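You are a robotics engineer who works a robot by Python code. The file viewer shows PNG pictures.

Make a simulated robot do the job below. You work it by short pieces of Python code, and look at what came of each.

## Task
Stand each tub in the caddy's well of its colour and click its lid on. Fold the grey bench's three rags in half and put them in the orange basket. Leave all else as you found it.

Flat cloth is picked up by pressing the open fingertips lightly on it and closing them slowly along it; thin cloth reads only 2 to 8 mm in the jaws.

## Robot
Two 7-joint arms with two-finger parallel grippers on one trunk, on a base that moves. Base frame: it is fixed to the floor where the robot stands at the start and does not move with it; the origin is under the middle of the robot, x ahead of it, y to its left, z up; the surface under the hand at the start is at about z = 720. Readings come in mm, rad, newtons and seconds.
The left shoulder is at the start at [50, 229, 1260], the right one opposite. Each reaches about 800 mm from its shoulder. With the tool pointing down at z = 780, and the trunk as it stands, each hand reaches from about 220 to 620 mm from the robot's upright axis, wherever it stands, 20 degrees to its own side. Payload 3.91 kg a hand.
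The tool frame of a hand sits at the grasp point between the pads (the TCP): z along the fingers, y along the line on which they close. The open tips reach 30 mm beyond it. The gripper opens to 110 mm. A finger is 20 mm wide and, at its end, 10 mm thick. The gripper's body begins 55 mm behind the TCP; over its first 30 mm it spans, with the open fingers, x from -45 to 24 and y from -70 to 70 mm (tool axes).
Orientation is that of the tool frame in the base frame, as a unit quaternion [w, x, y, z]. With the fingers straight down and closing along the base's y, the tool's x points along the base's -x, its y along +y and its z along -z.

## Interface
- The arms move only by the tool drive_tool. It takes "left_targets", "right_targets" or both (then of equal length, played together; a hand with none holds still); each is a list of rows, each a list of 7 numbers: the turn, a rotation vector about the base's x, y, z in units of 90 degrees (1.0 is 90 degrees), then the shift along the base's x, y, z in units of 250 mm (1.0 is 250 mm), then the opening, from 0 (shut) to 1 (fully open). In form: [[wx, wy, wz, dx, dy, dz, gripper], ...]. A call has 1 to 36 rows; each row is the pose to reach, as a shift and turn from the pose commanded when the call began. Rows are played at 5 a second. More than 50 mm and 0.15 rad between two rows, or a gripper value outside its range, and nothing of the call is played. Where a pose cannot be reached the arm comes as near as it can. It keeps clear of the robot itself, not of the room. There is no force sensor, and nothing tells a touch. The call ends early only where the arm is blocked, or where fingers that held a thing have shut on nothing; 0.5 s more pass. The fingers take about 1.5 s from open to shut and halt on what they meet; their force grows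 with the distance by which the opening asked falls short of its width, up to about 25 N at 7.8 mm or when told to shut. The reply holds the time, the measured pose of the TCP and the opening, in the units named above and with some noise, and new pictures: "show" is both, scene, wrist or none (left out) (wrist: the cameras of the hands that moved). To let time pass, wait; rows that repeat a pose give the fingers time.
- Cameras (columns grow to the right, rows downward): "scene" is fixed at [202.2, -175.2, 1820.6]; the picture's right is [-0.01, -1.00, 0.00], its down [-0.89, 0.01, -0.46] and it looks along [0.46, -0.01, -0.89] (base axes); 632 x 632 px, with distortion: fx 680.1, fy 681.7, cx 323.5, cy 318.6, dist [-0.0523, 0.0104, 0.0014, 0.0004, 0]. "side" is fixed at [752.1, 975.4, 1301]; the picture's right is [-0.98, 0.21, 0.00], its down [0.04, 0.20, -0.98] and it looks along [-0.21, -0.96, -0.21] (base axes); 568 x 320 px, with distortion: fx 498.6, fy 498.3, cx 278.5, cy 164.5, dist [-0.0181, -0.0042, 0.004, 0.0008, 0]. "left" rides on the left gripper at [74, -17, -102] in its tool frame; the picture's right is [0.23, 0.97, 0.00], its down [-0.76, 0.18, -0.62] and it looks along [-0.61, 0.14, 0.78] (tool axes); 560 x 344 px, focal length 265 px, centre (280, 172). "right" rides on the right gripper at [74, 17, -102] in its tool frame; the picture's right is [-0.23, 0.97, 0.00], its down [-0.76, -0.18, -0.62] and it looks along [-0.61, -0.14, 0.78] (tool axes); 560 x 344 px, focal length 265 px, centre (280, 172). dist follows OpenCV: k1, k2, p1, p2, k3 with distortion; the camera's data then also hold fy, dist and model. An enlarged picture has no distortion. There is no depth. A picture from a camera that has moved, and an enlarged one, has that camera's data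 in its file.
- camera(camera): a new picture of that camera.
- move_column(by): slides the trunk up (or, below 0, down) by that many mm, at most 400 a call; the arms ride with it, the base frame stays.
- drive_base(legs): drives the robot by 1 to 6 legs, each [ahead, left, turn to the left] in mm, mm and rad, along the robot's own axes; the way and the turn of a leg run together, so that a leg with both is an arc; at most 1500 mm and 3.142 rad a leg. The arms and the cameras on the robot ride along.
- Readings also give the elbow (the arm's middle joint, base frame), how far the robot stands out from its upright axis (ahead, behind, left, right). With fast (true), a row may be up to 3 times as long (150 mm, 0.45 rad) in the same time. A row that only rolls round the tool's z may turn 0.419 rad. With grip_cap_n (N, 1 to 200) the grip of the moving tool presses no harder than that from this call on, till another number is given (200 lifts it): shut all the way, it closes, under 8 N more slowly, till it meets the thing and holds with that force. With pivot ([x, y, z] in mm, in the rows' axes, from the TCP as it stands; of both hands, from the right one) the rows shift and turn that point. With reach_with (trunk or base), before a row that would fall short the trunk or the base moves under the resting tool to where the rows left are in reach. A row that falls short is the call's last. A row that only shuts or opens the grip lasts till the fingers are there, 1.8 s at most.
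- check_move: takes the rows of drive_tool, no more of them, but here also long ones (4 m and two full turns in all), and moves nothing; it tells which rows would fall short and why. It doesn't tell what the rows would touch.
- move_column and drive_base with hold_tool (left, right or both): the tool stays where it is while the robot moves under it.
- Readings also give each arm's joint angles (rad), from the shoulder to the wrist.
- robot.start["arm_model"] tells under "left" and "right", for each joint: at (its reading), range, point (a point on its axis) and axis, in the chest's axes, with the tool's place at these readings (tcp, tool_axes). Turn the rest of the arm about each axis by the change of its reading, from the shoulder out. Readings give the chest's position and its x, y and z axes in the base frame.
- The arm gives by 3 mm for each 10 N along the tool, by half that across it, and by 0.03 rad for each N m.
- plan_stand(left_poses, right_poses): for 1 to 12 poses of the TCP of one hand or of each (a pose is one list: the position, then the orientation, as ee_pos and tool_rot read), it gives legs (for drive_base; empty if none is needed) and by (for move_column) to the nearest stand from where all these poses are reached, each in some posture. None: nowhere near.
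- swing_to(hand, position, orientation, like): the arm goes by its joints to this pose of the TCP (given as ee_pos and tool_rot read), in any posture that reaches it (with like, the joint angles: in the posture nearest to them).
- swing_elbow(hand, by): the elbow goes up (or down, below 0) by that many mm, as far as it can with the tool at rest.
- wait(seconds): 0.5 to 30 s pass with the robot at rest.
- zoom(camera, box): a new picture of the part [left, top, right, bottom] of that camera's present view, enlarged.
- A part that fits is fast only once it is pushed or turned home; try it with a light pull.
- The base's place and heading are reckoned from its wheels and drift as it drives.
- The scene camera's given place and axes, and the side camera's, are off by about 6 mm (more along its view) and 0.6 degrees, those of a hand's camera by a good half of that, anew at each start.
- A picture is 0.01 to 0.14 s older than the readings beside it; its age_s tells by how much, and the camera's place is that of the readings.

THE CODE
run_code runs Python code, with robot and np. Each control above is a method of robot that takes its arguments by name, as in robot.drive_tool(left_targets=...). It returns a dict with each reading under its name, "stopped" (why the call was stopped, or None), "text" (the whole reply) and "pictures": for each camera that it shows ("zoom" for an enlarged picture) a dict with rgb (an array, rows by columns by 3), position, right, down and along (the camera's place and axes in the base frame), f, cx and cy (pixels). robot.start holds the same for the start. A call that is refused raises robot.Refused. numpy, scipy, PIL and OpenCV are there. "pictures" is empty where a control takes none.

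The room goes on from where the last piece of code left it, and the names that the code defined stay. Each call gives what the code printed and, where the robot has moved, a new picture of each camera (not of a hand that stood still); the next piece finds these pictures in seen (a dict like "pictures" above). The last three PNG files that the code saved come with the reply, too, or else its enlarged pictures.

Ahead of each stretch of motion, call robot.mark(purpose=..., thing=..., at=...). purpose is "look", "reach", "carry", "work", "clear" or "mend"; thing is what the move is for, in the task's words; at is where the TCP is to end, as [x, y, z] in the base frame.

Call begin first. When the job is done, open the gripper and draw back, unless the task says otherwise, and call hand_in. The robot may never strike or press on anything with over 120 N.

Request:
begin()

```text
The code runs in /workdir/runs/start0.
time_s: 0.0
left_ee_pos: [409.4, 52.5, 1273.6]
left_tool_rot: [-0.001, -0.001, 1.0, 0.004]
left_width: 110.1
left_joint angles: [2.157, 0.384, -1.665, 1.618, 2.119, -1.682, 1.239]
left_elbow: [296.8, 326.1, 1421.9]
right_ee_pos: [249.7, -244.0, 1336.3]
right_tool_rot: [-0.002, -0.001, 1.0, 0.001]
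right_width: 110.1
right_joint angles: [0.141, 2.314, 0.604, 2.119, -0.546, 1.676, -2.344]
right_elbow: [36.0, -450.1, 1479.0]
trunk travel left (down, up): [-480.0, 23.0]
robot x, y, heading: [0.7, -2.8, 0.001]
stands out: [460.0, 300.0, 390.0, 520.0]
chest position: [-0.2, -0.2, 1260.3]
chest axes: [[1.0, 0.0, 0.0], [0.0, 1.0, 0.0], [0.0, 0.0, 1.0]]
at 0 s; pictures: scene, right, left, side
```

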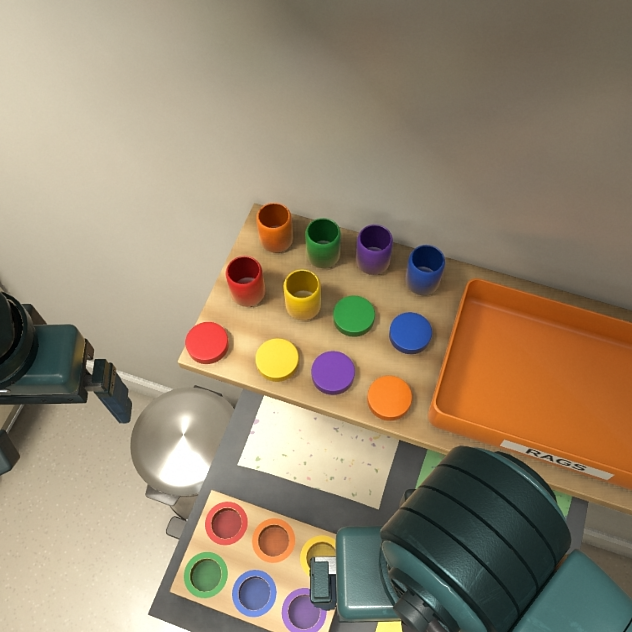

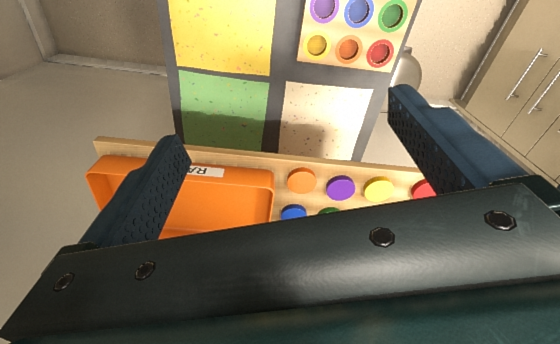

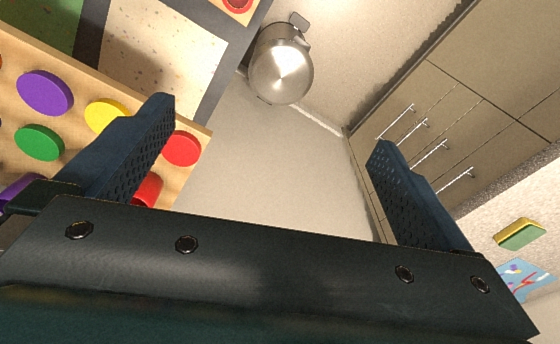

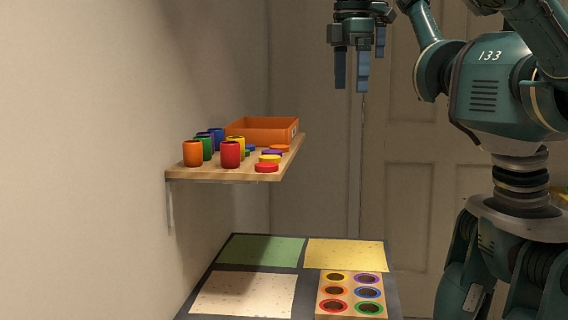

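```python
import numpy as np, cv2, json
from PIL import Image
s=robot.start
for k,v in s.items():
    if k=='pictures':
        for c,p in v.items():
            print(c,{kk:(vv if kk!='rgb' else vv.shape) for kk,vv in p.items()})
    else: print(k,v)
z=robot.zoom(camera='scene',box=[160,180,480,440])
print({k:v for k,v in z['pictures']['zoom'].items() if k!='rgb'})
Image.fromarray(z['pictures']['zoom']['rgb']).save('z1.png')
z2=robot.zoom(camera='scene',box=[130,370,450,632])
Image.fromarray(z2['pictures']['zoom']['rgb']).save('z2.png')
z3=robot.zoom(camera='side',box=[150,100,420,320])
Image.fromarray(z3['pictures']['zoom']['rgb']).save('z3.png')
```

```text
stopped None
text time_s: 0.0
left_ee_pos: [409.4, 52.5, 1273.6]
left_tool_rot: [-0.001, -0.001, 1.0, 0.004]
left_width: 110.1
left_joint angles: [2.157, 0.384, -1.665, 1.618, 2.119, -1.682, 1.239]
left_elbow: [296.8, 326.1, 1421.9]
right_ee_pos: [249.7, -244.0, 1336.3]
right_tool_rot: [-0.002, -0.001, 1.0, 0.001]
right_width: 110.1
right_joint angles: [0.141, 2.314, 0.604, 2.119, -0.546, 1.676, -2.344]
right_elbow: [36.0, -450.1, 1479.0]
trunk travel left (down, up): [-480.0, 23.0]
robot x, y, heading: [0.7, -2.8, 0.001]
stands out: [460.0, 300.0, 390.0, 520.0]
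chest position: [-0.2, -0.2, 1260.3]
chest axes: [[1.0, 0.0, 0.0], [0.0, 1.0, 0.0], [0.0, 0.0, 1.0]]
time_s 0.0
left_ee_pos [409.4, 52.5, 1273.6]
left_tool_rot [-0.001, -0.001, 1.0, 0.004]
left_width 110.1
left_joint angles [2.157, 0.384, -1.665, 1.618, 2.119, -1.682, 1.239]
left_elbow [296.8, 326.1, 1421.9]
right_ee_pos [249.7, -244.0, 1336.3]
right_tool_rot [-0.002, -0.001, 1.0, 0.001]
right_width 110.1
right_joint angles [0.141, 2.314, 0.604, 2.119, -0.546, 1.676, -2.344]
right_elbow [36.0, -450.1, 1479.0]
trunk travel left (down, up) [-480.0, 23.0]
robot x, y, heading [0.7, -2.8, 0.001]
stands out [460.0, 300.0, 390.0, 520.0]
chest position [-0.2, -0.2, 1260.3]
chest axes [[1.0, 0.0, 0.0], [0.0, 1.0, 0.0], [0.0, 0.0, 1.0]]
scene {'position': array([ 202.2, -175.2, 1820.6]), 'right': array([-0.0146, -0.9999,  0.    ]), 'down': array([-0.8868,  0.013 , -0.4619]), 'along': array([ 0.4619, -0.0068, -0.8869]), 'f': 680.1, 'cx': 323.5, 'cy': 318.6, 'fy': 681.7, 'dist': array([-0.0523,  0.0104,  0.0014,  0.0004,  0.    ]), 'model': 'radial', 'age_s': 0.089, 'rgb': (632, 632, 3)}
right {'position': array([ 175.5, -227.6, 1439.1]), 'right': array([2.252e-01, 9.743e-01, 2.000e-04]), 'down': array([ 0.7639, -0.1767,  0.6207]), 'along': array([ 0.6047, -0.1396, -0.7841]), 'f': 264.6, 'cx': 280.0, 'cy': 172.0, 'age_s': 0.026, 'rgb': (344, 560, 3)}
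left {'position': array([ 335.9,   34.3, 1374.7]), 'right': array([-0.2289,  0.9734,  0.0076]), 'down': array([0.7622, 0.1744, 0.6234]), 'along': array([ 0.6055,  0.1485, -0.7819]), 'f': 264.6, 'cx': 280.0, 'cy': 172.0, 'age_s': 0.041, 'rgb': (344, 560, 3)}
side {'position': array([ 752.1,  975.4, 1301. ]), 'right': array([-0.977 ,  0.2133,  0.    ]), 'down': array([ 0.0442,  0.2026, -0.9783]), 'along': array([-0.2087, -0.9557, -0.2074]), 'f': 498.6, 'cx': 278.5, 'cy': 164.5, 'fy': 498.3, 'dist': array([-0.0181, -0.0042,  0.004 ,  0.0008,  0.    ]), 'model': 'radial', 'age_s': 0.113, 'rgb': (320, 568, 3)}
arm_model {'left': {'at': [2.15793, 0.3831, -1.66435, 1.61809, 2.11831, -1.68285, 1.23953], 'range': [[-1.15192, 2.96706], [-0.40143, 2.56563], [-2.56563, 2.56563], [0.03491, 2.51327], [-2.86234, 2.86234], [-2.00713, 2.00713], [-3.00197, 3.00197]], 'point': [[50.0, 164.6, 0.0], [50.0, 229.0, 0.0], [121.8, 263.8, 47.8], [296.6, 326.4, 161.8], [343.6, 242.8, 182.2], [409.8, 51.0, 203.4], [409.7, 51.4, 148.4]], 'axis': [[0.0, -1.0, 0.0], [-0.5539, 0.0, 0.8326], [-0.7722, -0.3739, -0.5137], [0.5224, 0.0867, -0.8483], [-0.3247, 0.9401, -0.1039], [-0.9451, -0.3266, -0.0017], [0.001, -0.008, 1.0]], 'slides': [False, False, False, False, False, False, False], 'tcp': [409.6, 52.5, 13.4], 'tool_axes': [[-1.0, -0.0015, 0.001], [-0.0015, 1.0, 0.008], [-0.001, 0.008, -1.0]]}, 'right': {'at': [0.14102, 2.31396, 0.60476, 2.11935, -0.54664, 1.67482, -2.34485], 'range': [[-1.15192, 2.96706], [-0.40143, 2.56563], [-2.56563, 2.56563], [0.03491, 2.51327], [-2.86234, 2.86234], [-2.00713, 2.00713], [-3.00197, 3.00197]], 'point': [[50.0, -164.6, 0.0], [50.0, -229.0, 0.0], [41.2, -297.5, 62.3], [35.6, -449.6, 218.3], [108.5, -389.7, 245.1], [250.2, -244.5, 266.2], [250.0, -244.4, 211.2]], 'axis':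 [[0.0, -1.0, 0.0], [-0.9901, 0.0, -0.1406], [-0.0951, -0.7363, 0.6699], [-0.6481, 0.5567, 0.5197], [0.6944, 0.7122, 0.1031], [-0.7162, 0.6979, 0.0032], [-0.0028, 0.0017, -1.0]], 'slides': [False, False, False, False, False, False, False], 'tcp': [249.7, -244.1, 76.2], 'tool_axes': [[-1.0, -0.0016, 0.0028], [-0.0016, 1.0, 0.0017], [-0.0028, 0.0017, -1.0]]}}
{'position': array([ 202.2, -175.2, 1820.6]), 'right': array([-0.0146, -0.9999,  0.    ]), 'down': array([-0.8868,  0.013 , -0.4619]), 'along': array([ 0.4619, -0.0068, -0.8869]), 'f': 1335.8, 'cx': 322.9, 'cy': 333.2, 'age_s': 0.089}
at 0 s; pictures: z1.png, z2.png, z3.png
```

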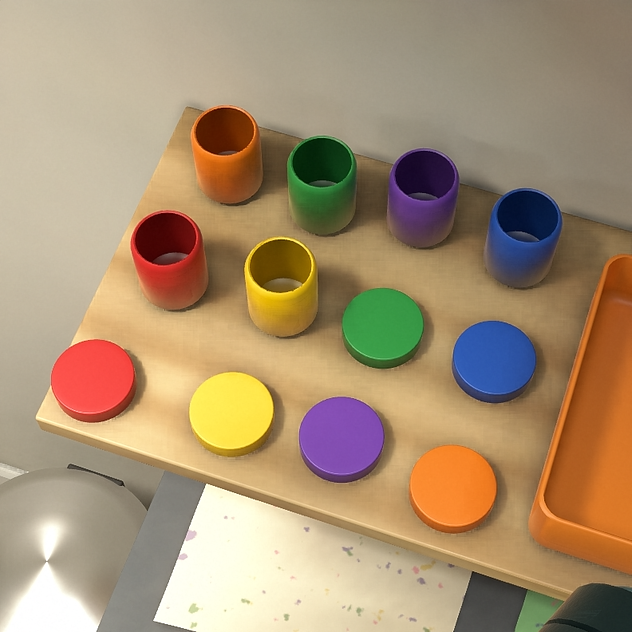

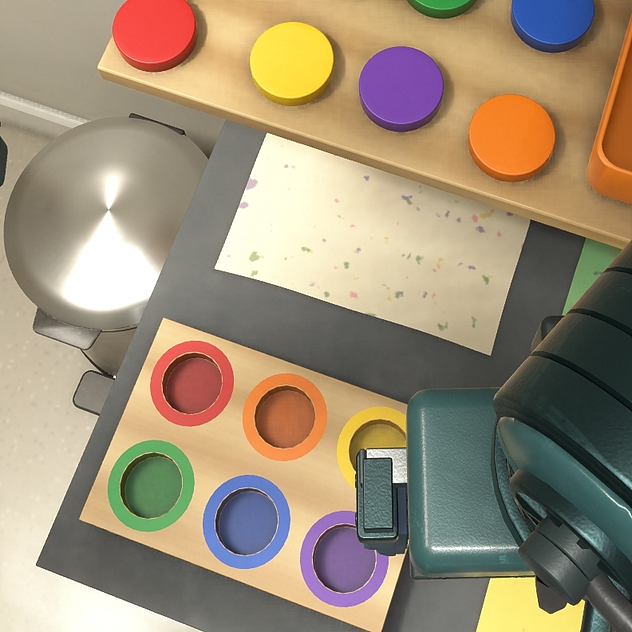

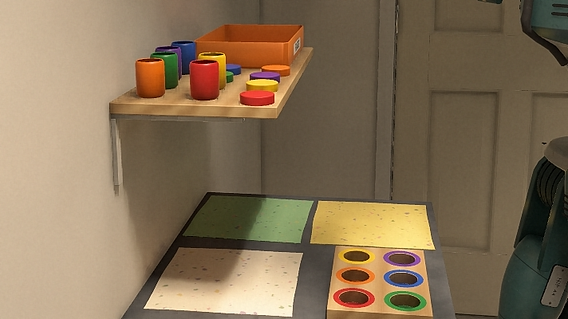

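```python
def ray(p,u,v):
    f=p['f']; fy=p.get('fy',f)
    if 'dist' in p and p['dist'] is not None:
        K=np.array([[f,0,p['cx']],[0,fy,p['cy']],[0,0,1.]])
        xy=cv2.undistortPoints(np.array([[[u,v]]],float),K,np.array(p['dist'],float))[0,0]
    else:
        xy=np.array([(u-p['cx'])/f,(v-p['cy'])/fy])
    d=xy[0]*np.array(p['right'])+xy[1]*np.array(p['down'])+np.array(p['along'])
    return np.array(p['position'],float),d/np.linalg.norm(d)
def onz(p,u,v,z):
    o,d=ray(p,u,v); return o+d*(z-o[2])/d[2]
def proj(p,X):
    X=np.atleast_2d(np.array(X,float))-np.array(p['position'])
    c=np.stack([X@np.array(p['right']),X@np.array(p['down']),X@np.array(p['along'])],1)
    f=p['f']; fy=p.get('fy',f)
    K=np.array([[f,0,p['cx']],[0,fy,p['cy']],[0,0,1.]])
    d=np.array(p['dist'],float) if 'dist' in p else np.zeros(5)
    return cv2.projectPoints(c,np.zeros(3),np.zeros(3),K,d)[0][:,0,:]
def tri(*obs):
    A=np.zeros((3,3));b=np.zeros(3);rs=[]
    for p,u,v in obs:
        o,d=ray(p,u,v);M=np.eye(3)-np.outer(d,d);A+=M;b+=M@o;rs.append((o,M))
    X=np.linalg.solve(A,b)
    return X,[round(float(np.linalg.norm(M@(X-o))),1) for o,M in rs]
def zoom(cam,box,name=None):
    z=robot.zoom(camera=cam,box=box)['pictures']['zoom']
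    if name: Image.fromarray(z['rgb']).save(name)
    return z
np.set_printoptions(precision=1,suppress=True)
zs1=zoom('side',[160,105,320,195],'a.png')
zs2=zoom('side',[170,210,410,320],'b.png')
zr=zoom('right',[160,0,420,160],'c.png')
for z in (zs1,zs2,zr): print(z['rgb'].shape,z['f'],z['cx'],z['cy'])
```

```text
(319, 568, 3) 1762.3 420.5 211.2
(319, 568, 3) 1179.5 256.8 -78.0
(344, 560, 3) 569.0 258.5 369.8
at 0 s; pictures: a.png, b.png, c.png
```

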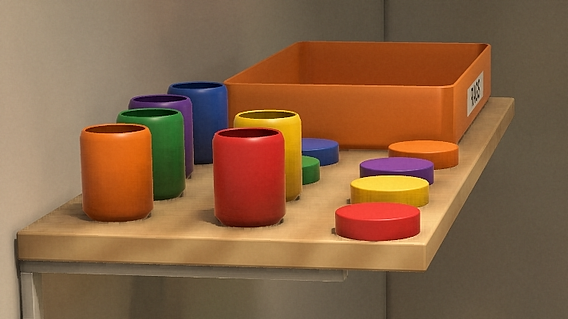

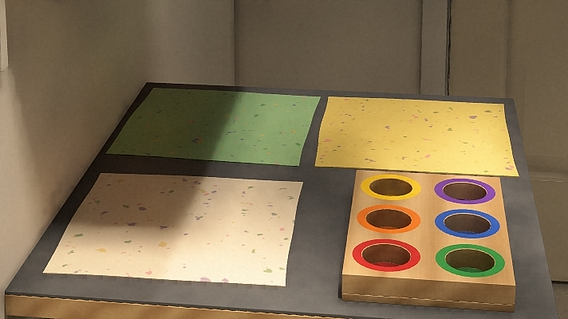

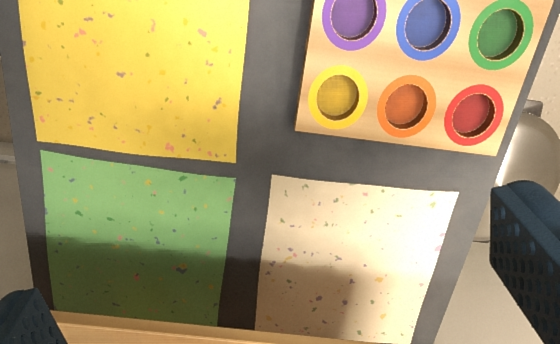

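```python
z1=z['pictures']['zoom'] if False else None
z1=zoom('scene',[160,180,480,440]); z2=zoom('scene',[130,370,450,632])
P=robot.start['pictures']
print('shelf near-left',tri((z1,36,418),(zs1,424,248)))
print('shelf far-left',tri((z1,187,107),(zs1,18,235)))
for n,a,b in [('tub o',(226,130),(116,129)),('tub g',(322,161),(149,113)),('tub p',(423,174),(160,98)),('tub b',(526,214),(196,85)),('tub r',(167,237),(248,133)),('tub y',(281,264),(267,115)),
  ('lid r',(93,375),(377,210)),('lid y',(231,409),(389,183)),('lid p',(341,434),(396,163)),('lid o',(453,483),(423,146))]:
    print(n,tri((z1,*a),(zs1,*b)))
for n,a,b,c in [('w r',(192,383),(386,255),(474,115)),('w o',(285,417),(388,218),(407,105)),('w g',(151,486),(469,260),(501,34)),('w b',(247,521),(467,223),(428,26)),('w p',(344,558),(465,191),(354,17))]:
    print(n,tri((z2,*a),(zs2,*b)),tri((z2,*a),(zr,*c)),tri((zs2,*b),(zr,*c)))
print('white near-left',tri((z2,215,269),(zs2,285,286)),tri((z2,215,269),(zr,459,192)))
print('white near-right',tri((z2,490,355),(zs2,303,182)),tri((z2,490,355),(zr,272,175)))
print('caddy far-left',tri((z2,163,318),(zs2,342,274)),tri((z2,163,318),(zr,495,155)))
print('bench near-left',onz(z2,36,565,720))
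for n,a in [('white',[(43,272),(285,286),(303,182),(100,173)]),('green',[(106,153),(299,165),(321,96),(154,88)]),('yellow',[(315,166),(519,176),(504,104),(329,97)]),('bench',[(5,292),(147,83),(513,98)])]:
    print(n,[onz(zs2,*q,720) for q in a])
```

```text
shelf near-left (array([ 537.3,   -3.3, 1067. ]), [1.0, 1.0])
shelf far-left (array([ 770. ,  -88.8, 1068.1]), [2.5, 2.5])
tub o (array([ 708.2, -120.7, 1125.5]), [2.4, 2.4])
tub g (array([ 683.7, -181.4, 1125.4]), [2.2, 2.2])
tub p (array([ 672.2, -244.3, 1126.1]), [2.4, 2.4])
tub b (array([ 641.9, -306. , 1126. ]), [2.5, 2.5])
tub r (array([ 629.8,  -86.2, 1125.3]), [1.8, 1.8])
tub y (array([ 609.3, -155.6, 1125.3]), [2.1, 2.1])
lid r (array([ 558.2,  -39.4, 1083.2]), [1.1, 1.1])
lid y (array([ 534.2, -124.2, 1082.6]), [1.4, 1.4])
lid p (array([ 516.3, -190.3, 1083.3]), [1.6, 1.6])
lid o (array([ 483.6, -255.2, 1083.1]), [2.2, 2.2])
w r (array([406.4, -27.3, 747.5]), [1.7, 1.7]) (array([408.7, -24.2, 733.3]), [2.6, 2.6]) (array([403.5, -26.9, 746.7]), [1.2, 1.2])
w o (array([ 379.5, -101.2,  748.1]), [1.6, 1.6]) (array([383.4, -98. , 721.8]), [2.8, 2.8]) (array([ 375.9, -101.2,  746.9]), [1.8, 1.8])
w g (array([331. ,  -0.2, 747.5]), [1.0, 1.0]) (array([330.4,   2.4, 738.3]), [3.1, 3.1]) (array([327.8,   0.2, 746.8]), [2.1, 2.1])
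w b (array([304.1, -73.8, 747.8]), [2.0, 2.0]) (array([305.5, -72. , 732.6]), [2.3, 2.3]) (array([301.4, -74.1, 747. ]), [0.4, 0.4])
w p (array([ 277.1, -146.6,  747.6]), [2.4, 2.4]) (array([ 280.4, -146.1,  719.2]), [1.2, 1.2]) (array([ 274.8, -148.2,  746.4]), [0.8, 0.8])
white near-left (array([504.6, -38.1, 720.5]), [1.8, 1.8]) (array([507.7, -36.4, 712. ]), [1.7, 1.7])
white near-right (array([ 429. , -265.2,  720.7]), [3.0, 3.0]) (array([ 439.8, -269.7,  683. ]), [0.4, 0.4])
caddy far-left (array([458.2,  -1.4, 747.2]), [1.4, 1.4]) (array([462.2,   2.2, 730.4]), [1.9, 1.9])
bench near-left [279.8  87.7 720. ]
white [array([ 730.5, -115.2,  720. ]), array([502.9, -37.7, 720. ]), array([ 426.3, -264.3,  720. ]), array([ 655.1, -340.1,  720. ])]
green [array([ 642.7, -398.2,  720. ]), array([ 418.9, -312.2,  720. ]), array([ 330.3, -534.8,  720. ]), array([ 554.6, -617. ,  720. ])]
yellow [array([ 400.8, -305.3,  720. ]), array([ 173.5, -226.2,  720. ]), array([  92.8, -450.9,  720. ]), array([ 320.4, -528.5,  720. ])]
bench [array([767.6, -83.9, 720. ]), array([ 561.7, -639.9,  720. ]), array([  70.9, -470. ,  720. ])]
at 0 s; pictures: 008_zoom.png, 009_zoom.png
```

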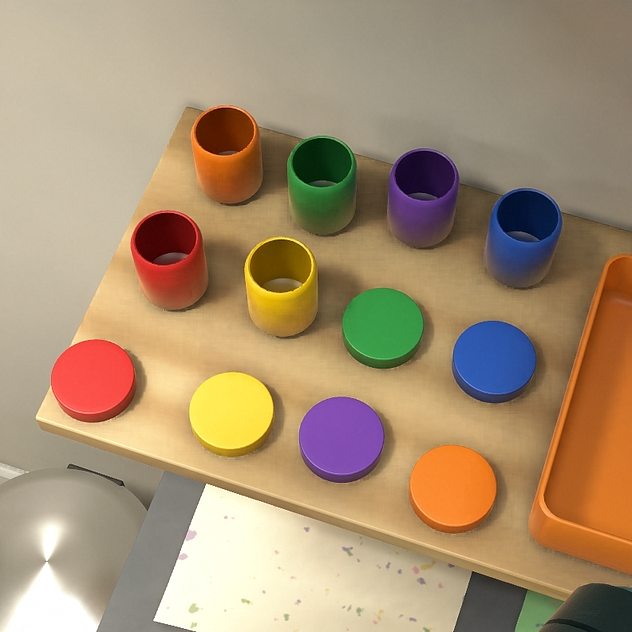

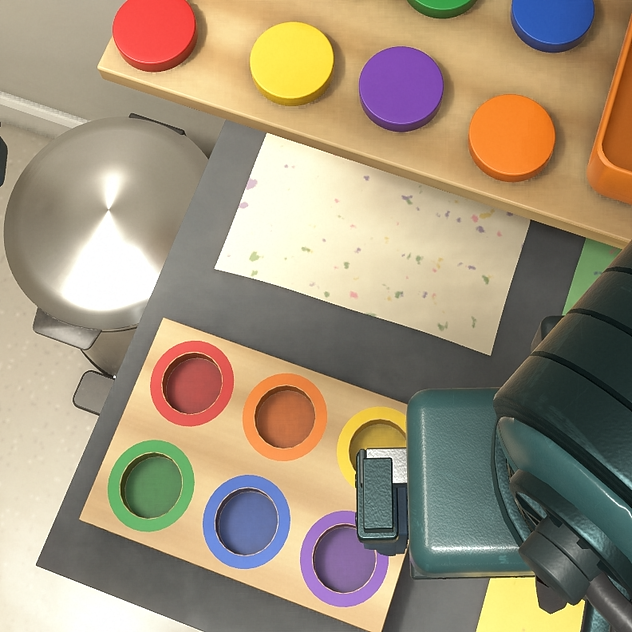

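```python
za=zoom('scene',[220,245,330,355],'a.png')
zb=zoom('side',[175,128,290,192],'b.png')
zc=zoom('scene',[412,265,632,485],'c.png')
```

```text
at 0 s; pictures: a.png, b.png, c.png
```

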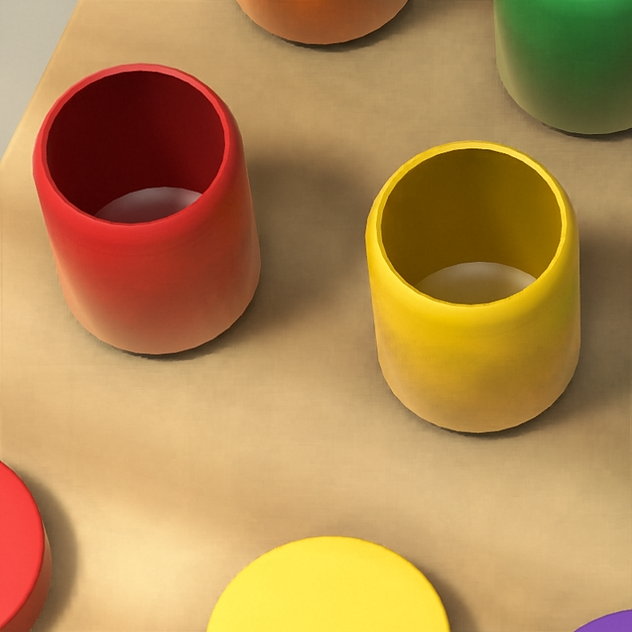

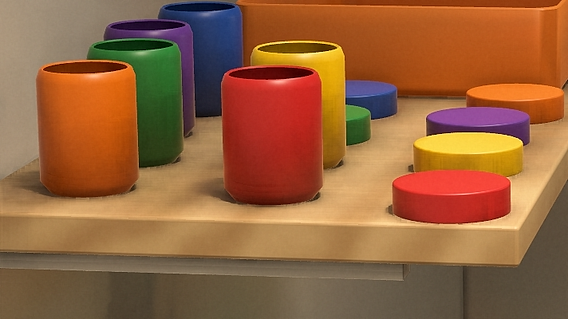

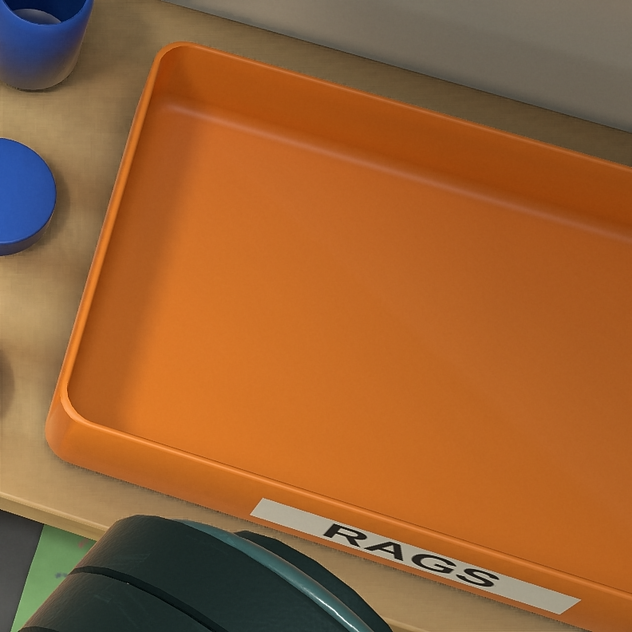

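```python
from scipy.optimize import least_squares
from scipy.ndimage import map_coordinates, gaussian_filter
from scipy.spatial.transform import Rotation as Rot
def circ(C,R,ang,n=(0,0,1.)):
    n=np.array(n,float);n/=np.linalg.norm(n)
    a=np.cross([0,1.,0],n);a/=np.linalg.norm(a);b=np.cross(n,a)
    return np.array(C,float)+R*(np.outer(np.cos(ang),a)+np.outer(np.sin(ang),b))
def edges(p,C,R,w=3.,N=90,n=(0,0,1.),angs=None,sig=0.8,minmag=4,score=None):
    img=gaussian_filter(p['rgb'].astype(float),(sig,sig,0))
    if score is not None: img=score(img)[...,None]
    H,W=img.shape[:2]
    ang=np.linspace(0,2*np.pi,N,endpoint=False) if angs is None else np.asarray(angs)
    c0=proj(p,circ(C,R,ang,n)); c1=proj(p,circ(C,R,ang+0.01,n)); cc=proj(p,C)[0]
    t=c1-c0;t/=np.linalg.norm(t,axis=1)[:,None];nn=np.stack([t[:,1],-t[:,0]],1)
    nn*=np.sign(((c0-cc)*nn).sum(1))[:,None]
    sc=p['f']/abs((np.array(C)-p['position'])@p['along'])
    s=np.arange(-w*sc,w*sc,0.25); out=[]
    for a,q,m in zip(ang,c0,nn):
        pts=q+np.outer(s,m)
        if pts.min()<1 or pts[:,0].max()>W-2 or pts[:,1].max()>H-2: continue
        prof=np.stack([map_coordinates(img[...,k],[pts[:,1],pts[:,0]],order=1) for k in range(img.shape[2])],1)
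        prof=gaussian_filter(prof,(2,0))
        g=np.gradient(prof,axis=0)*4
        g=np.linalg.norm(g,axis=1) if score is None else g[:,0]
        i=int(np.argmax(g))
        if i<2 or i>len(s)-3 or g[i]<minmag: continue
        out.append(pts[i])
    return np.array(out)
def cres(p,E,C,R,n=(0,0,1.)):
    # image distance (in mm at that depth) of edge points to projected circle
    cv=proj(p,circ(C,R,np.linspace(0,2*np.pi,721),n))
    d=np.linalg.norm(E[:,None,:]-cv[None,:-1],axis=2);i=d.argmin(1)
    t=cv[i+1]-cv[i-1 if False else i];t/=np.linalg.norm(t,axis=1)[:,None]
    e=E-cv[i]; sc=p['f']/abs((np.array(C)-p['position'])@p['along'])
    return (e[:,0]*t[:,1]-e[:,1]*t[:,0])/sc
def fitc(p,C,R,free='xyr',ws=(3,1.5,1.0),n=(0,0,1.),**kw):
    v=np.array([*C,R],float); idx=['xyzr'.index(c) for c in free]
    for w in ws:
        E=edges(p,v[:3],v[3],w,n=n,**kw)
        def f(x):
            vv=v.copy();vv[idx]=x;return cres(p,E,vv[:3],vv[3],n)
        r=least_squares(f,v[idx],loss='cauchy',f_scale=0.25,diff_step=None,x_scale=1.0)
        v[idx]=r.x
    res=f(r.x)
    return v,E,(len(E),int((abs(res)<0.4).sum()))
def show(p,name,circles=(),pts=(),scale=1,crop=None,lines=()):
    im=cv2.resize(p['rgb'],None,fx=scale,fy=scale,interpolation=cv2.INTER_CUBIC) if scale!=1 else p['rgb'].copy()
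    im=np.ascontiguousarray(im)
    T=lambda q:(np.array(q)+0.5)*scale-0.5
    for c in circles:
        q=T(proj(p,circ(c[:3],c[3],np.linspace(0,2*np.pi,48,endpoint=False),c[4:7] if len(c)>4 else (0,0,1.))))
        for a in q: cv2.circle(im,(int(round(a[0]*16)),int(round(a[1]*16))),16,(0,255,255),-1,cv2.LINE_AA,4)
    for a in pts:
        a=T(a);cv2.circle(im,(int(round(a[0]*16)),int(round(a[1]*16))),16,(255,0,255),-1,cv2.LINE_AA,4)
    for L in lines:
        q=T(proj(p,L)); cv2.polylines(im,[np.round(q*16).astype(np.int32)],False,(0,255,255),1,cv2.LINE_AA,4)
    if crop is not None: im=im[crop[1]*scale:crop[3]*scale,crop[0]*scale:crop[2]*scale]
    Image.fromarray(im).save(name)
def zoom_at(cam,X,half_mm,pic=None):
    p=pic if pic is not None else robot.camera(camera=cam)['pictures'][cam]
    u,v=proj(p,X)[0]; sc=p['f']/((np.array(X)-p['position'])@p['along'])
    H,W=p['rgb'].shape[:2]; h=half_mm*sc; w=h*W/H
    w=min(w,W/2);h=min(h,H/2)
    u=min(max(u,w),W-w);v=min(max(v,h),H-h)
    return zoom(cam,[int(round(u-w)),int(round(v-h)),int(round(u+w)),int(round(v+h))])
SC=P['scene']
tub0={'orange':(708.2,-120.7),'green':(683.7,-181.4),'purple':(672.2,-244.3),'blue':(641.9,-306),'red':(629.8,-86.2),'yellow':(609.3,-155.6)}
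lid0={'red':(558.2,-39.4),'yellow':(534.2,-124.2),'purple':(516.3,-190.3),'orange':(483.6,-255.2),'green':tuple(onz(z1,383,323,1083)[:2]),'blue':tuple(onz(z1,494,356,1083)[:2])}
well0={'red':(406.4,-27.3),'orange':(379.5,-101.2),'green':(331,-0.2),'blue':(304.1,-73.8),'purple':(277.1,-146.6),'yellow':(352.5,-174.5)}
np.set_printoptions(precision=2,suppress=True)
TS={};LS={};WS={}
for c,xy in tub0.items():
    p=zoom_at('scene',[*xy,1125.5],65,SC)
    v,E,q=fitc(p,[*onz(p,*proj(p,[*xy,1125.5])[0],1125.5)],19,ws=(2.5,1.2,0.8));TS[c]=v;print('tub',c,v,q)
    if c=='yellow': show(p,'a.png',[v],E)
for c,xy in lid0.items():
    p=zoom_at('scene',[*xy,1083],65,SC)
    v,E,q=fitc(p,[*xy,1083],25.3,ws=(3,1.2,0.8));LS[c]=v;print('lid',c,v,q)
    if c=='purple': show(p,'b.png',[v],E)
for c,xy in well0.items():
    p=zoom_at('scene',[*xy,747.5],80,SC)
    v,E,q=fitc(p,[*xy,747.5],33,ws=(3.5,1.5,1));WS[c]=v
    v2,E2,q2=fitc(p,v[:3],24.5,ws=(2.5,1.5,1));print('well',c,v,q,v2,q2)
    if c=='orange': show(p,'c.png',[v,v2],E)
```

```text
tub orange [ 710.3  -120.04 1125.5    18.64] (90, 90)
tub green [ 685.44 -181.52 1125.5    18.66] (90, 87)
tub purple [ 674.66 -245.72 1125.5    18.68] (90, 89)
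tub blue [ 643.57 -307.42 1125.5    18.73] (90, 88)
tub red [ 630.71  -85.56 1125.5    18.63] (90, 90)
tub yellow [ 610.55 -155.6  1125.5    18.64] (90, 90)
lid red [ 559.05  -39.15 1083.     25.25] (90, 84)
lid yellow [ 534.94 -124.66 1083.     25.42] (90, 89)
lid purple [ 517.58 -190.86 1083.     25.3 ] (90, 86)
lid orange [ 484.9  -255.88 1083.     25.35] (90, 88)
lid green [ 593.   -218.34 1083.     25.37] (90, 86)
lid blue [ 568.44 -286.46 1083.     25.4 ] (90, 86)
well red [408.18 -27.69 747.5   32.99] (90, 90) [408.08 -27.73 747.5   23.47] (90, 89)
well orange [ 381.44 -101.41  747.5    33.04] (90, 90) [ 381.37 -101.45  747.5    23.56] (90, 90)
well green [332.58  -0.4  747.5   32.98] (90, 90) [332.52  -0.45 747.5   23.46] (90, 90)
well blue [305.9  -74.04 747.5   33.01] (90, 90) [305.87 -74.04 747.5   23.5 ] (90, 89)
well purple [ 279.26 -147.68  747.5    33.01] (67, 56) [ 279.25 -147.66  747.5    23.51] (87, 79)
well yellow [ 354.75 -175.22  747.5    33.21] (75, 54) [ 355.1  -174.62  747.5    23.31] (86, 62)
at 0 s; pictures: a.png, b.png, c.png
```

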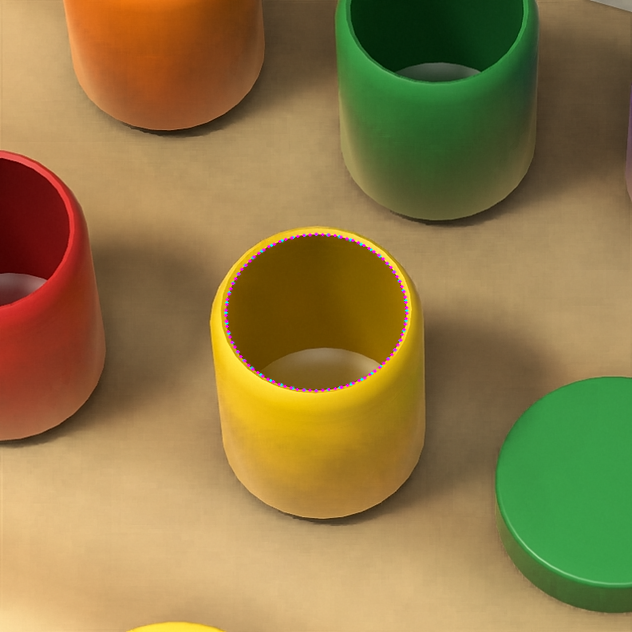

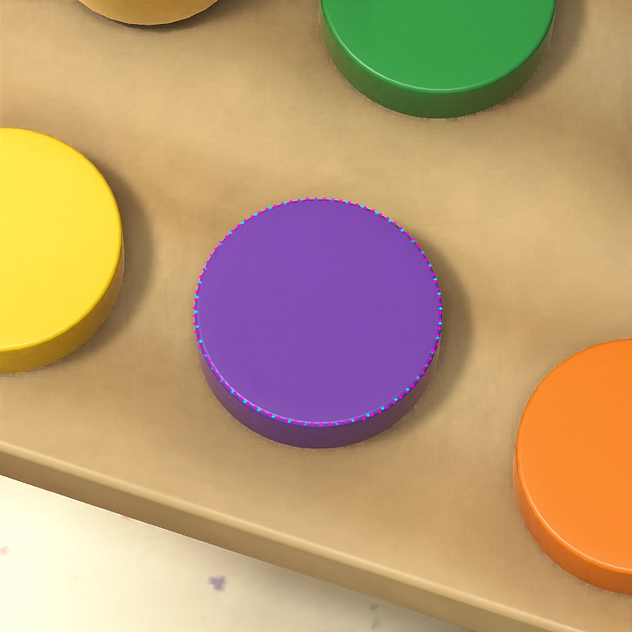

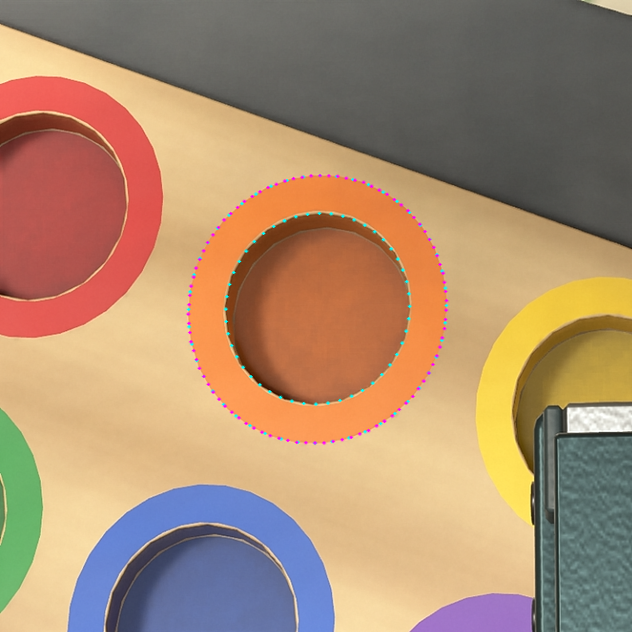

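```python
PSI=np.radians(-20.1)
U=np.array([np.cos(PSI),np.sin(PSI),0]);V=np.array([-np.sin(PSI),np.cos(PSI),0]);Z=np.array([0,0,1.])
def B(u,v,z): return u*U+v*V+z*Z
def uv(X): X=np.array(X,float);X=np.r_[X,0][:3] if len(X)==2 else X[:3]; return np.array([X@U,X@V,X[2]])
def RT(head=0,tilt=0,roll=0):
    # head: deg left of the bench normal; tilt: deg, fingers lean toward the heading; roll about heading axis
    ps=PSI+np.radians(head);th=np.radians(tilt)
    z=np.array([np.sin(th)*np.cos(ps),np.sin(th)*np.sin(ps),-np.cos(th)]);y=np.array([-np.sin(ps),np.cos(ps),0])
    M=np.stack([np.cross(y,z),y,z],1)
    return Rot.from_rotvec(np.radians(roll)*np.array([np.cos(ps),np.sin(ps),0]))*Rot.from_matrix(M)
def q2R(q): return Rot.from_quat([q[1],q[2],q[3],q[0]])
def R2q(R): q=R.as_quat();return [float(q[3]),float(q[0]),float(q[1]),float(q[2])]
AM=robot.start['arm_model']
def fk(hand,q,chest=(0,0,1260.3),yaw=0.):
    m=AM[hand];R=np.eye(3);t=np.zeros(3);pts=[]
    for i in range(7):
        p=np.array(m['point'][i]);a=np.array(m['axis'][i]);a=a/np.linalg.norm(a)
        pts.append(R@p+t)
        Ri=Rot.from_rotvec(a*(q[i]-m['at'][i])).as_matrix()
        t=R@(p-Ri@p)+t;R=R@Ri
    C=Rot.from_rotvec([0,0,yaw]).as_matrix()
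    return C@(R@np.array(m['tcp'])+t)+chest,Rot.from_matrix(C@R@np.array(m['tool_axes']).T),np.array(pts)@C.T+chest
def ik(hand,pos,R,q0,chest=(0,0,1260.3),yaw=0.,w=0.5):
    lo,hi=np.array(AM[hand]['range']).T;q0=np.clip(q0,lo+.03,hi-.03)
    def f(q):
        p,r,_=fk(hand,q,chest,yaw);return np.r_[p-pos,200*(r*R.inv()).as_rotvec(),w*(q-q0)]
    r=least_squares(f,q0,bounds=(lo+.02,hi-.02));return r.x,np.linalg.norm(r.fun[:6])
CMD={h:[np.array(s[h+'_ee_pos'],float),q2R(s[h+'_tool_rot']),1.0] for h in('left','right')}
LAST=s
def plan(start,wps,vmax=42.,wmax=0.125,blend=40.,acc=14.,nrows=None,vend=None):
    """start, wps: (pos,Rot,grip). A flowing path with rounded corners, eased at both ends. Returns list of poses."""
    Ws=[start]+[list(w) for w in wps]
    for i in range(1,len(Ws)):
        Ws[i]=[np.array(Ws[i][0],float),Ws[i][1] if Ws[i][1] is not None else Ws[i-1][1],Ws[i][2] if Ws[i][2] is not None else Ws[i-1][2]]+Ws[i][3:]
    k=vmax/wmax
    L=[max(np.linalg.norm(b[0]-a[0]),k*(b[1]*a[1].inv()).magnitude(),1e-3) for a,b in zip(Ws[:-1],Ws[1:])]
    S=np.r_[0,np.cumsum(L)]
    def lin(t):
        i=min(max(np.searchsorted(S,t,side='right')-1,0),len(L)-1);f=(t-S[i])/L[i];a,b=Ws[i],Ws[i+1]
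        return [a[0]+f*(b[0]-a[0]),Rot.from_rotvec(f*(b[1]*a[1].inv()).as_rotvec())*a[1],a[2]+f*(b[2]-a[2])]
    def mix(a,b,f): return [a[0]+f*(b[0]-a[0]),Rot.from_rotvec(f*(b[1]*a[1].inv()).as_rotvec())*a[1],a[2]+f*(b[2]-a[2])]
    def at(t):
        for i in range(1,len(Ws)-1):
            r=min(Ws[i][3] if len(Ws[i])>3 else blend,L[i-1]*.5,L[i]*.5)
            if r>0 and abs(t-S[i])<r:
                f=(t-S[i]+r)/(2*r);a=lin(S[i]-r);b=lin(S[i]+r)
                return mix(mix(a,Ws[i],f),mix(Ws[i],b,f),f)
        return lin(t)
    T=S[-1];dec=acc if vend is None else vend
    n=1
    while True:
        st=np.minimum(np.minimum(acc*(np.arange(n)+.7),dec*(np.arange(n)[::-1]+.6)),vmax)
        if (st.sum()>=T and nrows is None) or n==nrows: break
        n+=1
    st*=T/st.sum()
    return [at(min(t,T)) for t in np.cumsum(st)]
def rows(base,path):
    return [[*map(float,(r*base[1].inv()).as_rotvec()/(np.pi/2)),*map(float,(p-base[0])/250),float(np.clip(g,0,1))] for p,r,g in path]
def report(r,hands=('left','right')):
    for h in hands:
        p=np.array(r[h+'_ee_pos']);R=q2R(r[h+'_tool_rot'])
        print(h,'uvz',uv(p),'err',p-CMD[h][0],'rot err deg',np.degrees((R*CMD[h][1].inv()).as_rotvec()),'w',r[h+'_width'],'q',np.array(r[h+'_joint angles']),'elbow',uv(r[h+'_elbow']))
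    print('t',r['time_s'],'stopped',r['stopped'],'chest',r['chest position'])
def play(left=None,right=None,quiet=False,**kw):
    global LAST
    paths={h:list(p) for h,p in(('left',left),('right',right)) if p is not None}
    n=max(len(p) for p in paths.values())
    for h in paths: paths[h]+= [paths[h][-1]]*(n-len(paths[h]))
    for i in range(0,n,36):
        a={h+'_targets':rows(CMD[h],p[i:i+36]) for h,p in paths.items()}
        r=robot.drive_tool(**a,**kw);LAST=r
        for h,p in paths.items(): CMD[h]=list(p[i:i+36][-1][:3])
        if r['stopped']:
            print('STOPPED',r['text']);break
    if not quiet: report(r,paths.keys())
    return r
def check(left=None,right=None):
    a={h+'_targets':rows(CMD[h],p) for h,p in(('left',left),('right',right)) if p is not None}
    r=robot.check_move(**a);return r['text']
for c in TS: print(c,'tub',uv(TS[c][:3]),'lid',uv(LS[c][:3]),'well',uv(WS[c][:3]))
R30=RT(0,30)
def tubTCP(X,R): return np.array(X[:3])-10*Z-16*R.apply([0,0,1])
seq=[]
for c in ['red','yellow','orange','green','purple','blue']:
    g=tubTCP(TS[c],R30);w=tubTCP([*WS[c][:2],785],R30)
    print(c,check(right=[[g+40*Z,R30,.6],[g,R30,.6],[g+50*Z,R30,.6],[B(400,uv(g)[1],1170),R30,.6],[w+60*Z,R30,.6],[w,R30,.6]]))
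```

```text
orange tub [ 708.29  131.37 1125.5 ] lid [ 543.31  -73.66 1083.  ] well [393.06  35.85 747.5 ]
green tub [ 706.07   65.1  1125.5 ] lid [ 631.92   -1.25 1083.  ] well [312.46 113.92 747.5 ]
purple tub [ 718.01    1.1  1125.5 ] lid [ 551.64   -1.36 1083.  ] well [313.   -42.71 747.5 ]
blue tub [ 710.02  -67.53 1125.5 ] lid [ 632.26  -73.66 1083.  ] well [312.71  35.59 747.5 ]
red tub [ 621.7  136.4 1125.5] lid [ 538.45  155.36 1083.  ] well [392.83 114.27 747.5 ]
yellow tub [ 626.84   63.7  1125.5 ] lid [ 545.2    66.77 1083.  ] well [393.36 -42.63 747.5 ]
red right hand would fall short: row 1, 2, 3, 4, 5, 6 (row 1: joint 1, 2 at its end (1 is at the shoulder); short by 146.0 mm and 0.209 rad; another posture of the arm reaches the last pose; with reach_with the robot looks for a place from which the rows are in reach)
yellow right hand would fall short: row 1, 2, 3, 4, 5, 6 (row 1: joint 1, 2 at its end (1 is at the shoulder); short by 55.0 mm and 0.087 rad; another posture of the arm reaches the last pose; with reach_with the robot looks for a place from which the rows are in reach)
orange right hand would fall short: row 1, 2, 3, 4, 5, 6 (row 1: joint 1, 2 at its end (1 is at the shoulder); short by 180.0 mm and 0.227 rad; another posture of the arm reaches the last pose; with reach_with the robot looks for a place from which the rows are in reach)
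green right hand would fall short: row 1, 2, 3, 4, 5, 6 (row 1: joint 1, 2 at its end (1 is at the shoulder); short by 101.0 mm and 0.14 rad; another posture of the arm reaches the last pose; with reach_with the robot looks for a place from which the rows are in reach)
purple right hand would fall short: row 1, 2, 3, 5, 6 (row 1: joint 1, 2 at its end (1 is at the shoulder); short by 38.0 mm and 0.052 rad; another posture of the arm reaches the last pose; with reach_with the robot looks for a place from which the rows are in reach)
blue right hand would fall short: row 5, 6 (row 5: joint 4 at its end (1 is at the shoulder); short by 318.0 mm and 0.0 rad; another posture of the arm reaches the last pose; with reach_with the robot looks for a place from which the rows are in reach)
at 0 s; pictures: scene, side
```

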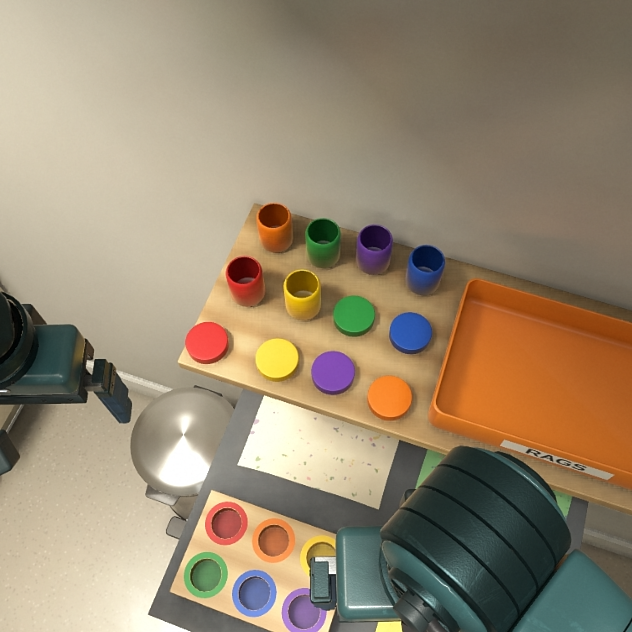

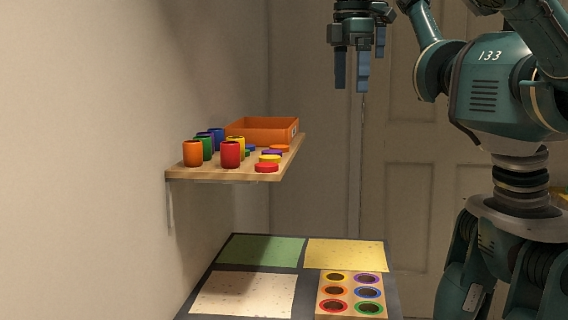

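```python
zoom('side',[284,160,568,320],'a.png')
zoom('side',[284,0,568,160],'b.png')
zoom('left',[160,0,440,172],'c.png')
for n,p in [('hip front',(462,205)),('thigh front',(437,300))]:
    o,d=ray(P['side'],*p); print(n,o+d*(0-o[1])/d[1], o+d*(100-o[1])/d[1])
```

```text
hip front [111.73   0.   976.37] [ 177.38  100.   1009.65]
thigh front [157.96   0.   747.19] [218.88 100.   803.97]
at 0 s; pictures: a.png, b.png, c.png
```

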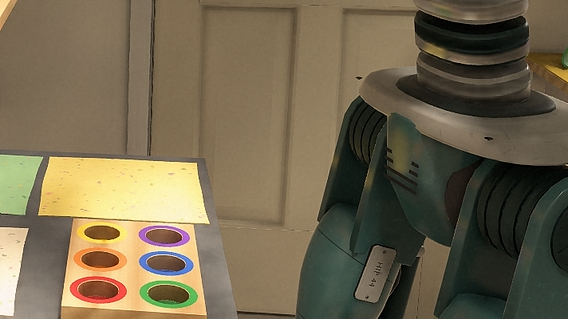

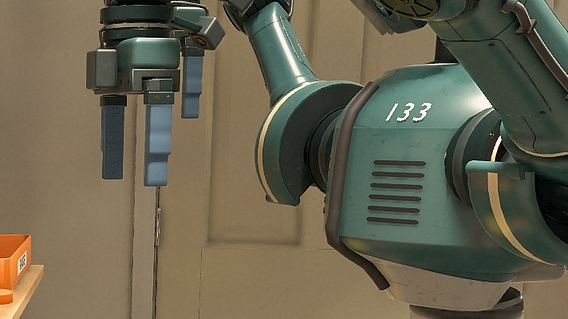

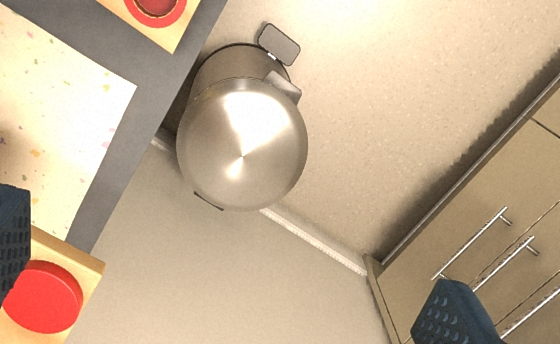

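```python
rng=np.random.default_rng(0)
def sols(hand,pos,R,chest=(0,0,1260.3),yaw=0.,n=60):
    lo,hi=np.array(AM[hand]['range']).T;out=[]
    for _ in range(n):
        q,e=ik(hand,pos,R,rng.uniform(lo,hi),chest,yaw,w=0.05)
        if e<1: out.append((min((q-lo).min(),(hi-q).min()),q,fk(hand,q,chest,yaw)[2][3]))
    out.sort(key=lambda a:-a[0]);return out
g=tubTCP(TS['orange'],R30)
for nm,pos,R in [('orange tub',g,R30),('red lid',np.array([*LS['red'][:2],1100]),RT(0,0)),('purple well',tubTCP([*WS['purple'][:2],785],RT(35,30)),RT(35,30))]:
    print(nm)
    o=sols('right',pos,R,n=40)
    for m,q,e in o[:14]: print('  ',round(m,2),q,uv(e).round())
```

```text
orange tub
   0.52 [ 1.61  0.12 -1.51  0.75  1.11 -1.35  1.01] [ 422. -106. 1273.]
   0.52 [ 1.66  0.12 -1.65  0.75 -1.91  1.3  -2.11] [ 421. -107. 1286.]
   0.51 [ 1.72  0.1  -1.82  0.75 -1.75  1.24 -2.09] [ 419. -105. 1302.]
   0.51 [ 1.54  0.1  -1.32  0.75 -2.21  1.42 -2.17] [ 422. -104. 1255.]
   0.5 [ 1.73  0.1  -1.85  0.75  1.42 -1.23  1.05] [ 419. -104. 1304.]
   0.5 [ 1.74  0.1  -1.87  0.75  1.44 -1.22  1.06] [ 418. -104. 1307.]
   0.48 [ 1.46  0.08 -1.11  0.75  0.74 -1.48  0.92] [ 419.  -97. 1236.]
   0.47 [ 1.81  0.07 -2.06  0.75 -1.52  1.15 -2.08] [ 413.  -98. 1323.]
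   0.47 [ 1.81  0.07 -2.08  0.75 -1.5   1.14 -2.08] [ 413.  -97. 1325.]
   0.46 [ 1.43  0.06 -1.01  0.75  0.64 -1.5   0.89] [ 416.  -93. 1228.]
   0.4 [ 1.36 -0.   -0.76  0.75  0.4  -1.55  0.81] [ 408.  -79. 1209.]
   0.3 [ 1.29 -0.1  -0.44  0.75  0.08 -1.58  0.68] [ 394.  -57. 1192.]
   0.3 [ 1.87  0.03 -2.27  0.75 -1.31  1.07 -2.1 ] [ 405.  -89. 1340.]
   0.2 [ 1.26 -0.2  -0.18  0.75 -0.18 -1.57  0.58] [ 380.  -36. 1185.]
red lid
   0.55 [ 1.79  0.15 -1.87  1.08 -1.25  1.44 -1.92] [ 420. -119. 1322.]
   0.53 [ 1.75  0.16 -1.8   1.08  1.82 -1.48  1.24] [ 422. -121. 1312.]
   0.52 [ 1.86  0.12 -2.02  1.08  2.03 -1.37  1.19] [ 413. -113. 1342.]
   0.51 [ 1.74  0.16 -1.77  1.08 -1.34  1.5  -1.9 ] [ 423. -122. 1308.]
   0.47 [ 1.9   0.1  -2.1   1.08  2.11 -1.33  1.17] [ 409. -109. 1352.]
   0.46 [ 1.69  0.17 -1.68  1.08 -1.43  1.55 -1.89] [ 425. -123. 1294.]
   0.41 [ 1.64  0.17 -1.59  1.08  1.64 -1.59  1.26] [ 427. -124. 1282.]
   0.41 [ 1.93  0.08 -2.16  1.08 -0.97  1.3  -1.99] [ 405. -105. 1360.]
   0.16 [ 2.04 -0.01 -2.4   1.08 -0.7   1.19 -2.09] [ 386.  -85. 1387.]
   0.05 [ 2.08 -0.06 -2.51  1.08 -0.57  1.15 -2.15] [ 376.  -74. 1397.]
   0.04 [ 1.28  0.05 -0.89  1.08 -2.18  1.97 -1.99] [ 409.  -94. 1184.]
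   0.02 [ 1.27  0.04 -0.85  1.08  0.92 -1.99  1.14] [ 406.  -91. 1180.]
   0.02 [ 1.27  0.04 -0.85  1.08  0.92 -1.99  1.14] [ 406.  -91. 1180.]
   0.02 [ 1.27  0.04 -0.85  1.08  0.92 -1.99  1.14] [ 406.  -91. 1180.]
purple well
   0.41 [ 0.71  0.82 -1.94  2.1  -0.11 -1.14  1.62] [ 332. -351. 1086.]
   0.41 [ 0.32  0.86 -1.48  2.1  -0.12 -1.11  1.32] [ 268. -382. 1055.]
   0.41 [ 0.26  0.86 -1.41  2.1  -0.12 -1.1   1.28] [ 258. -385. 1050.]
   0.41 [-0.05  0.78 -1.04  2.1  -0.13 -1.07  1.02] [ 195. -391. 1027.]
   0.41 [-0.59  0.11 -0.26  2.1  -0.07 -0.98  0.02] [ -12. -278.  993.]
   0.41 [-0.13  0.74 -0.94  2.1  -0.13 -1.06  0.93] [ 174. -390. 1021.]
   0.41 [-0.53  0.29 -0.39  2.1  -0.09 -1.    0.26] [  26. -321.  993.]
   0.41 [-0.53  0.3  -0.39  2.1  -0.09 -1.    0.27] [  28. -322.  993.]
   0.41 [-0.5   0.35 -0.44  2.1  -0.1  -1.    0.34] [  42. -334.  994.]
   0.41 [-0.39  0.53 -0.61  2.1  -0.12 -1.03  0.59] [  93. -366. 1001.]
   0.1 [ 1.14  0.58 -2.46  2.1  -0.07 -1.17  2.07] [ 401. -268. 1135.]
   0.02 [ 2.81  2.55  2.45  2.1  -0.12 -1.04  0.69] [ 116. -376. 1006.]
   0.02 [ 1.2   0.52 -2.55  2.1  -0.05 -1.18  2.17] [ 410. -246. 1145.]
   0.02 [-0.65 -0.38  0.04  2.1   0.01 -0.96 -0.59] [ -62. -144. 1018.]
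at 0 s; pictures: none, as the robot has not moved
```

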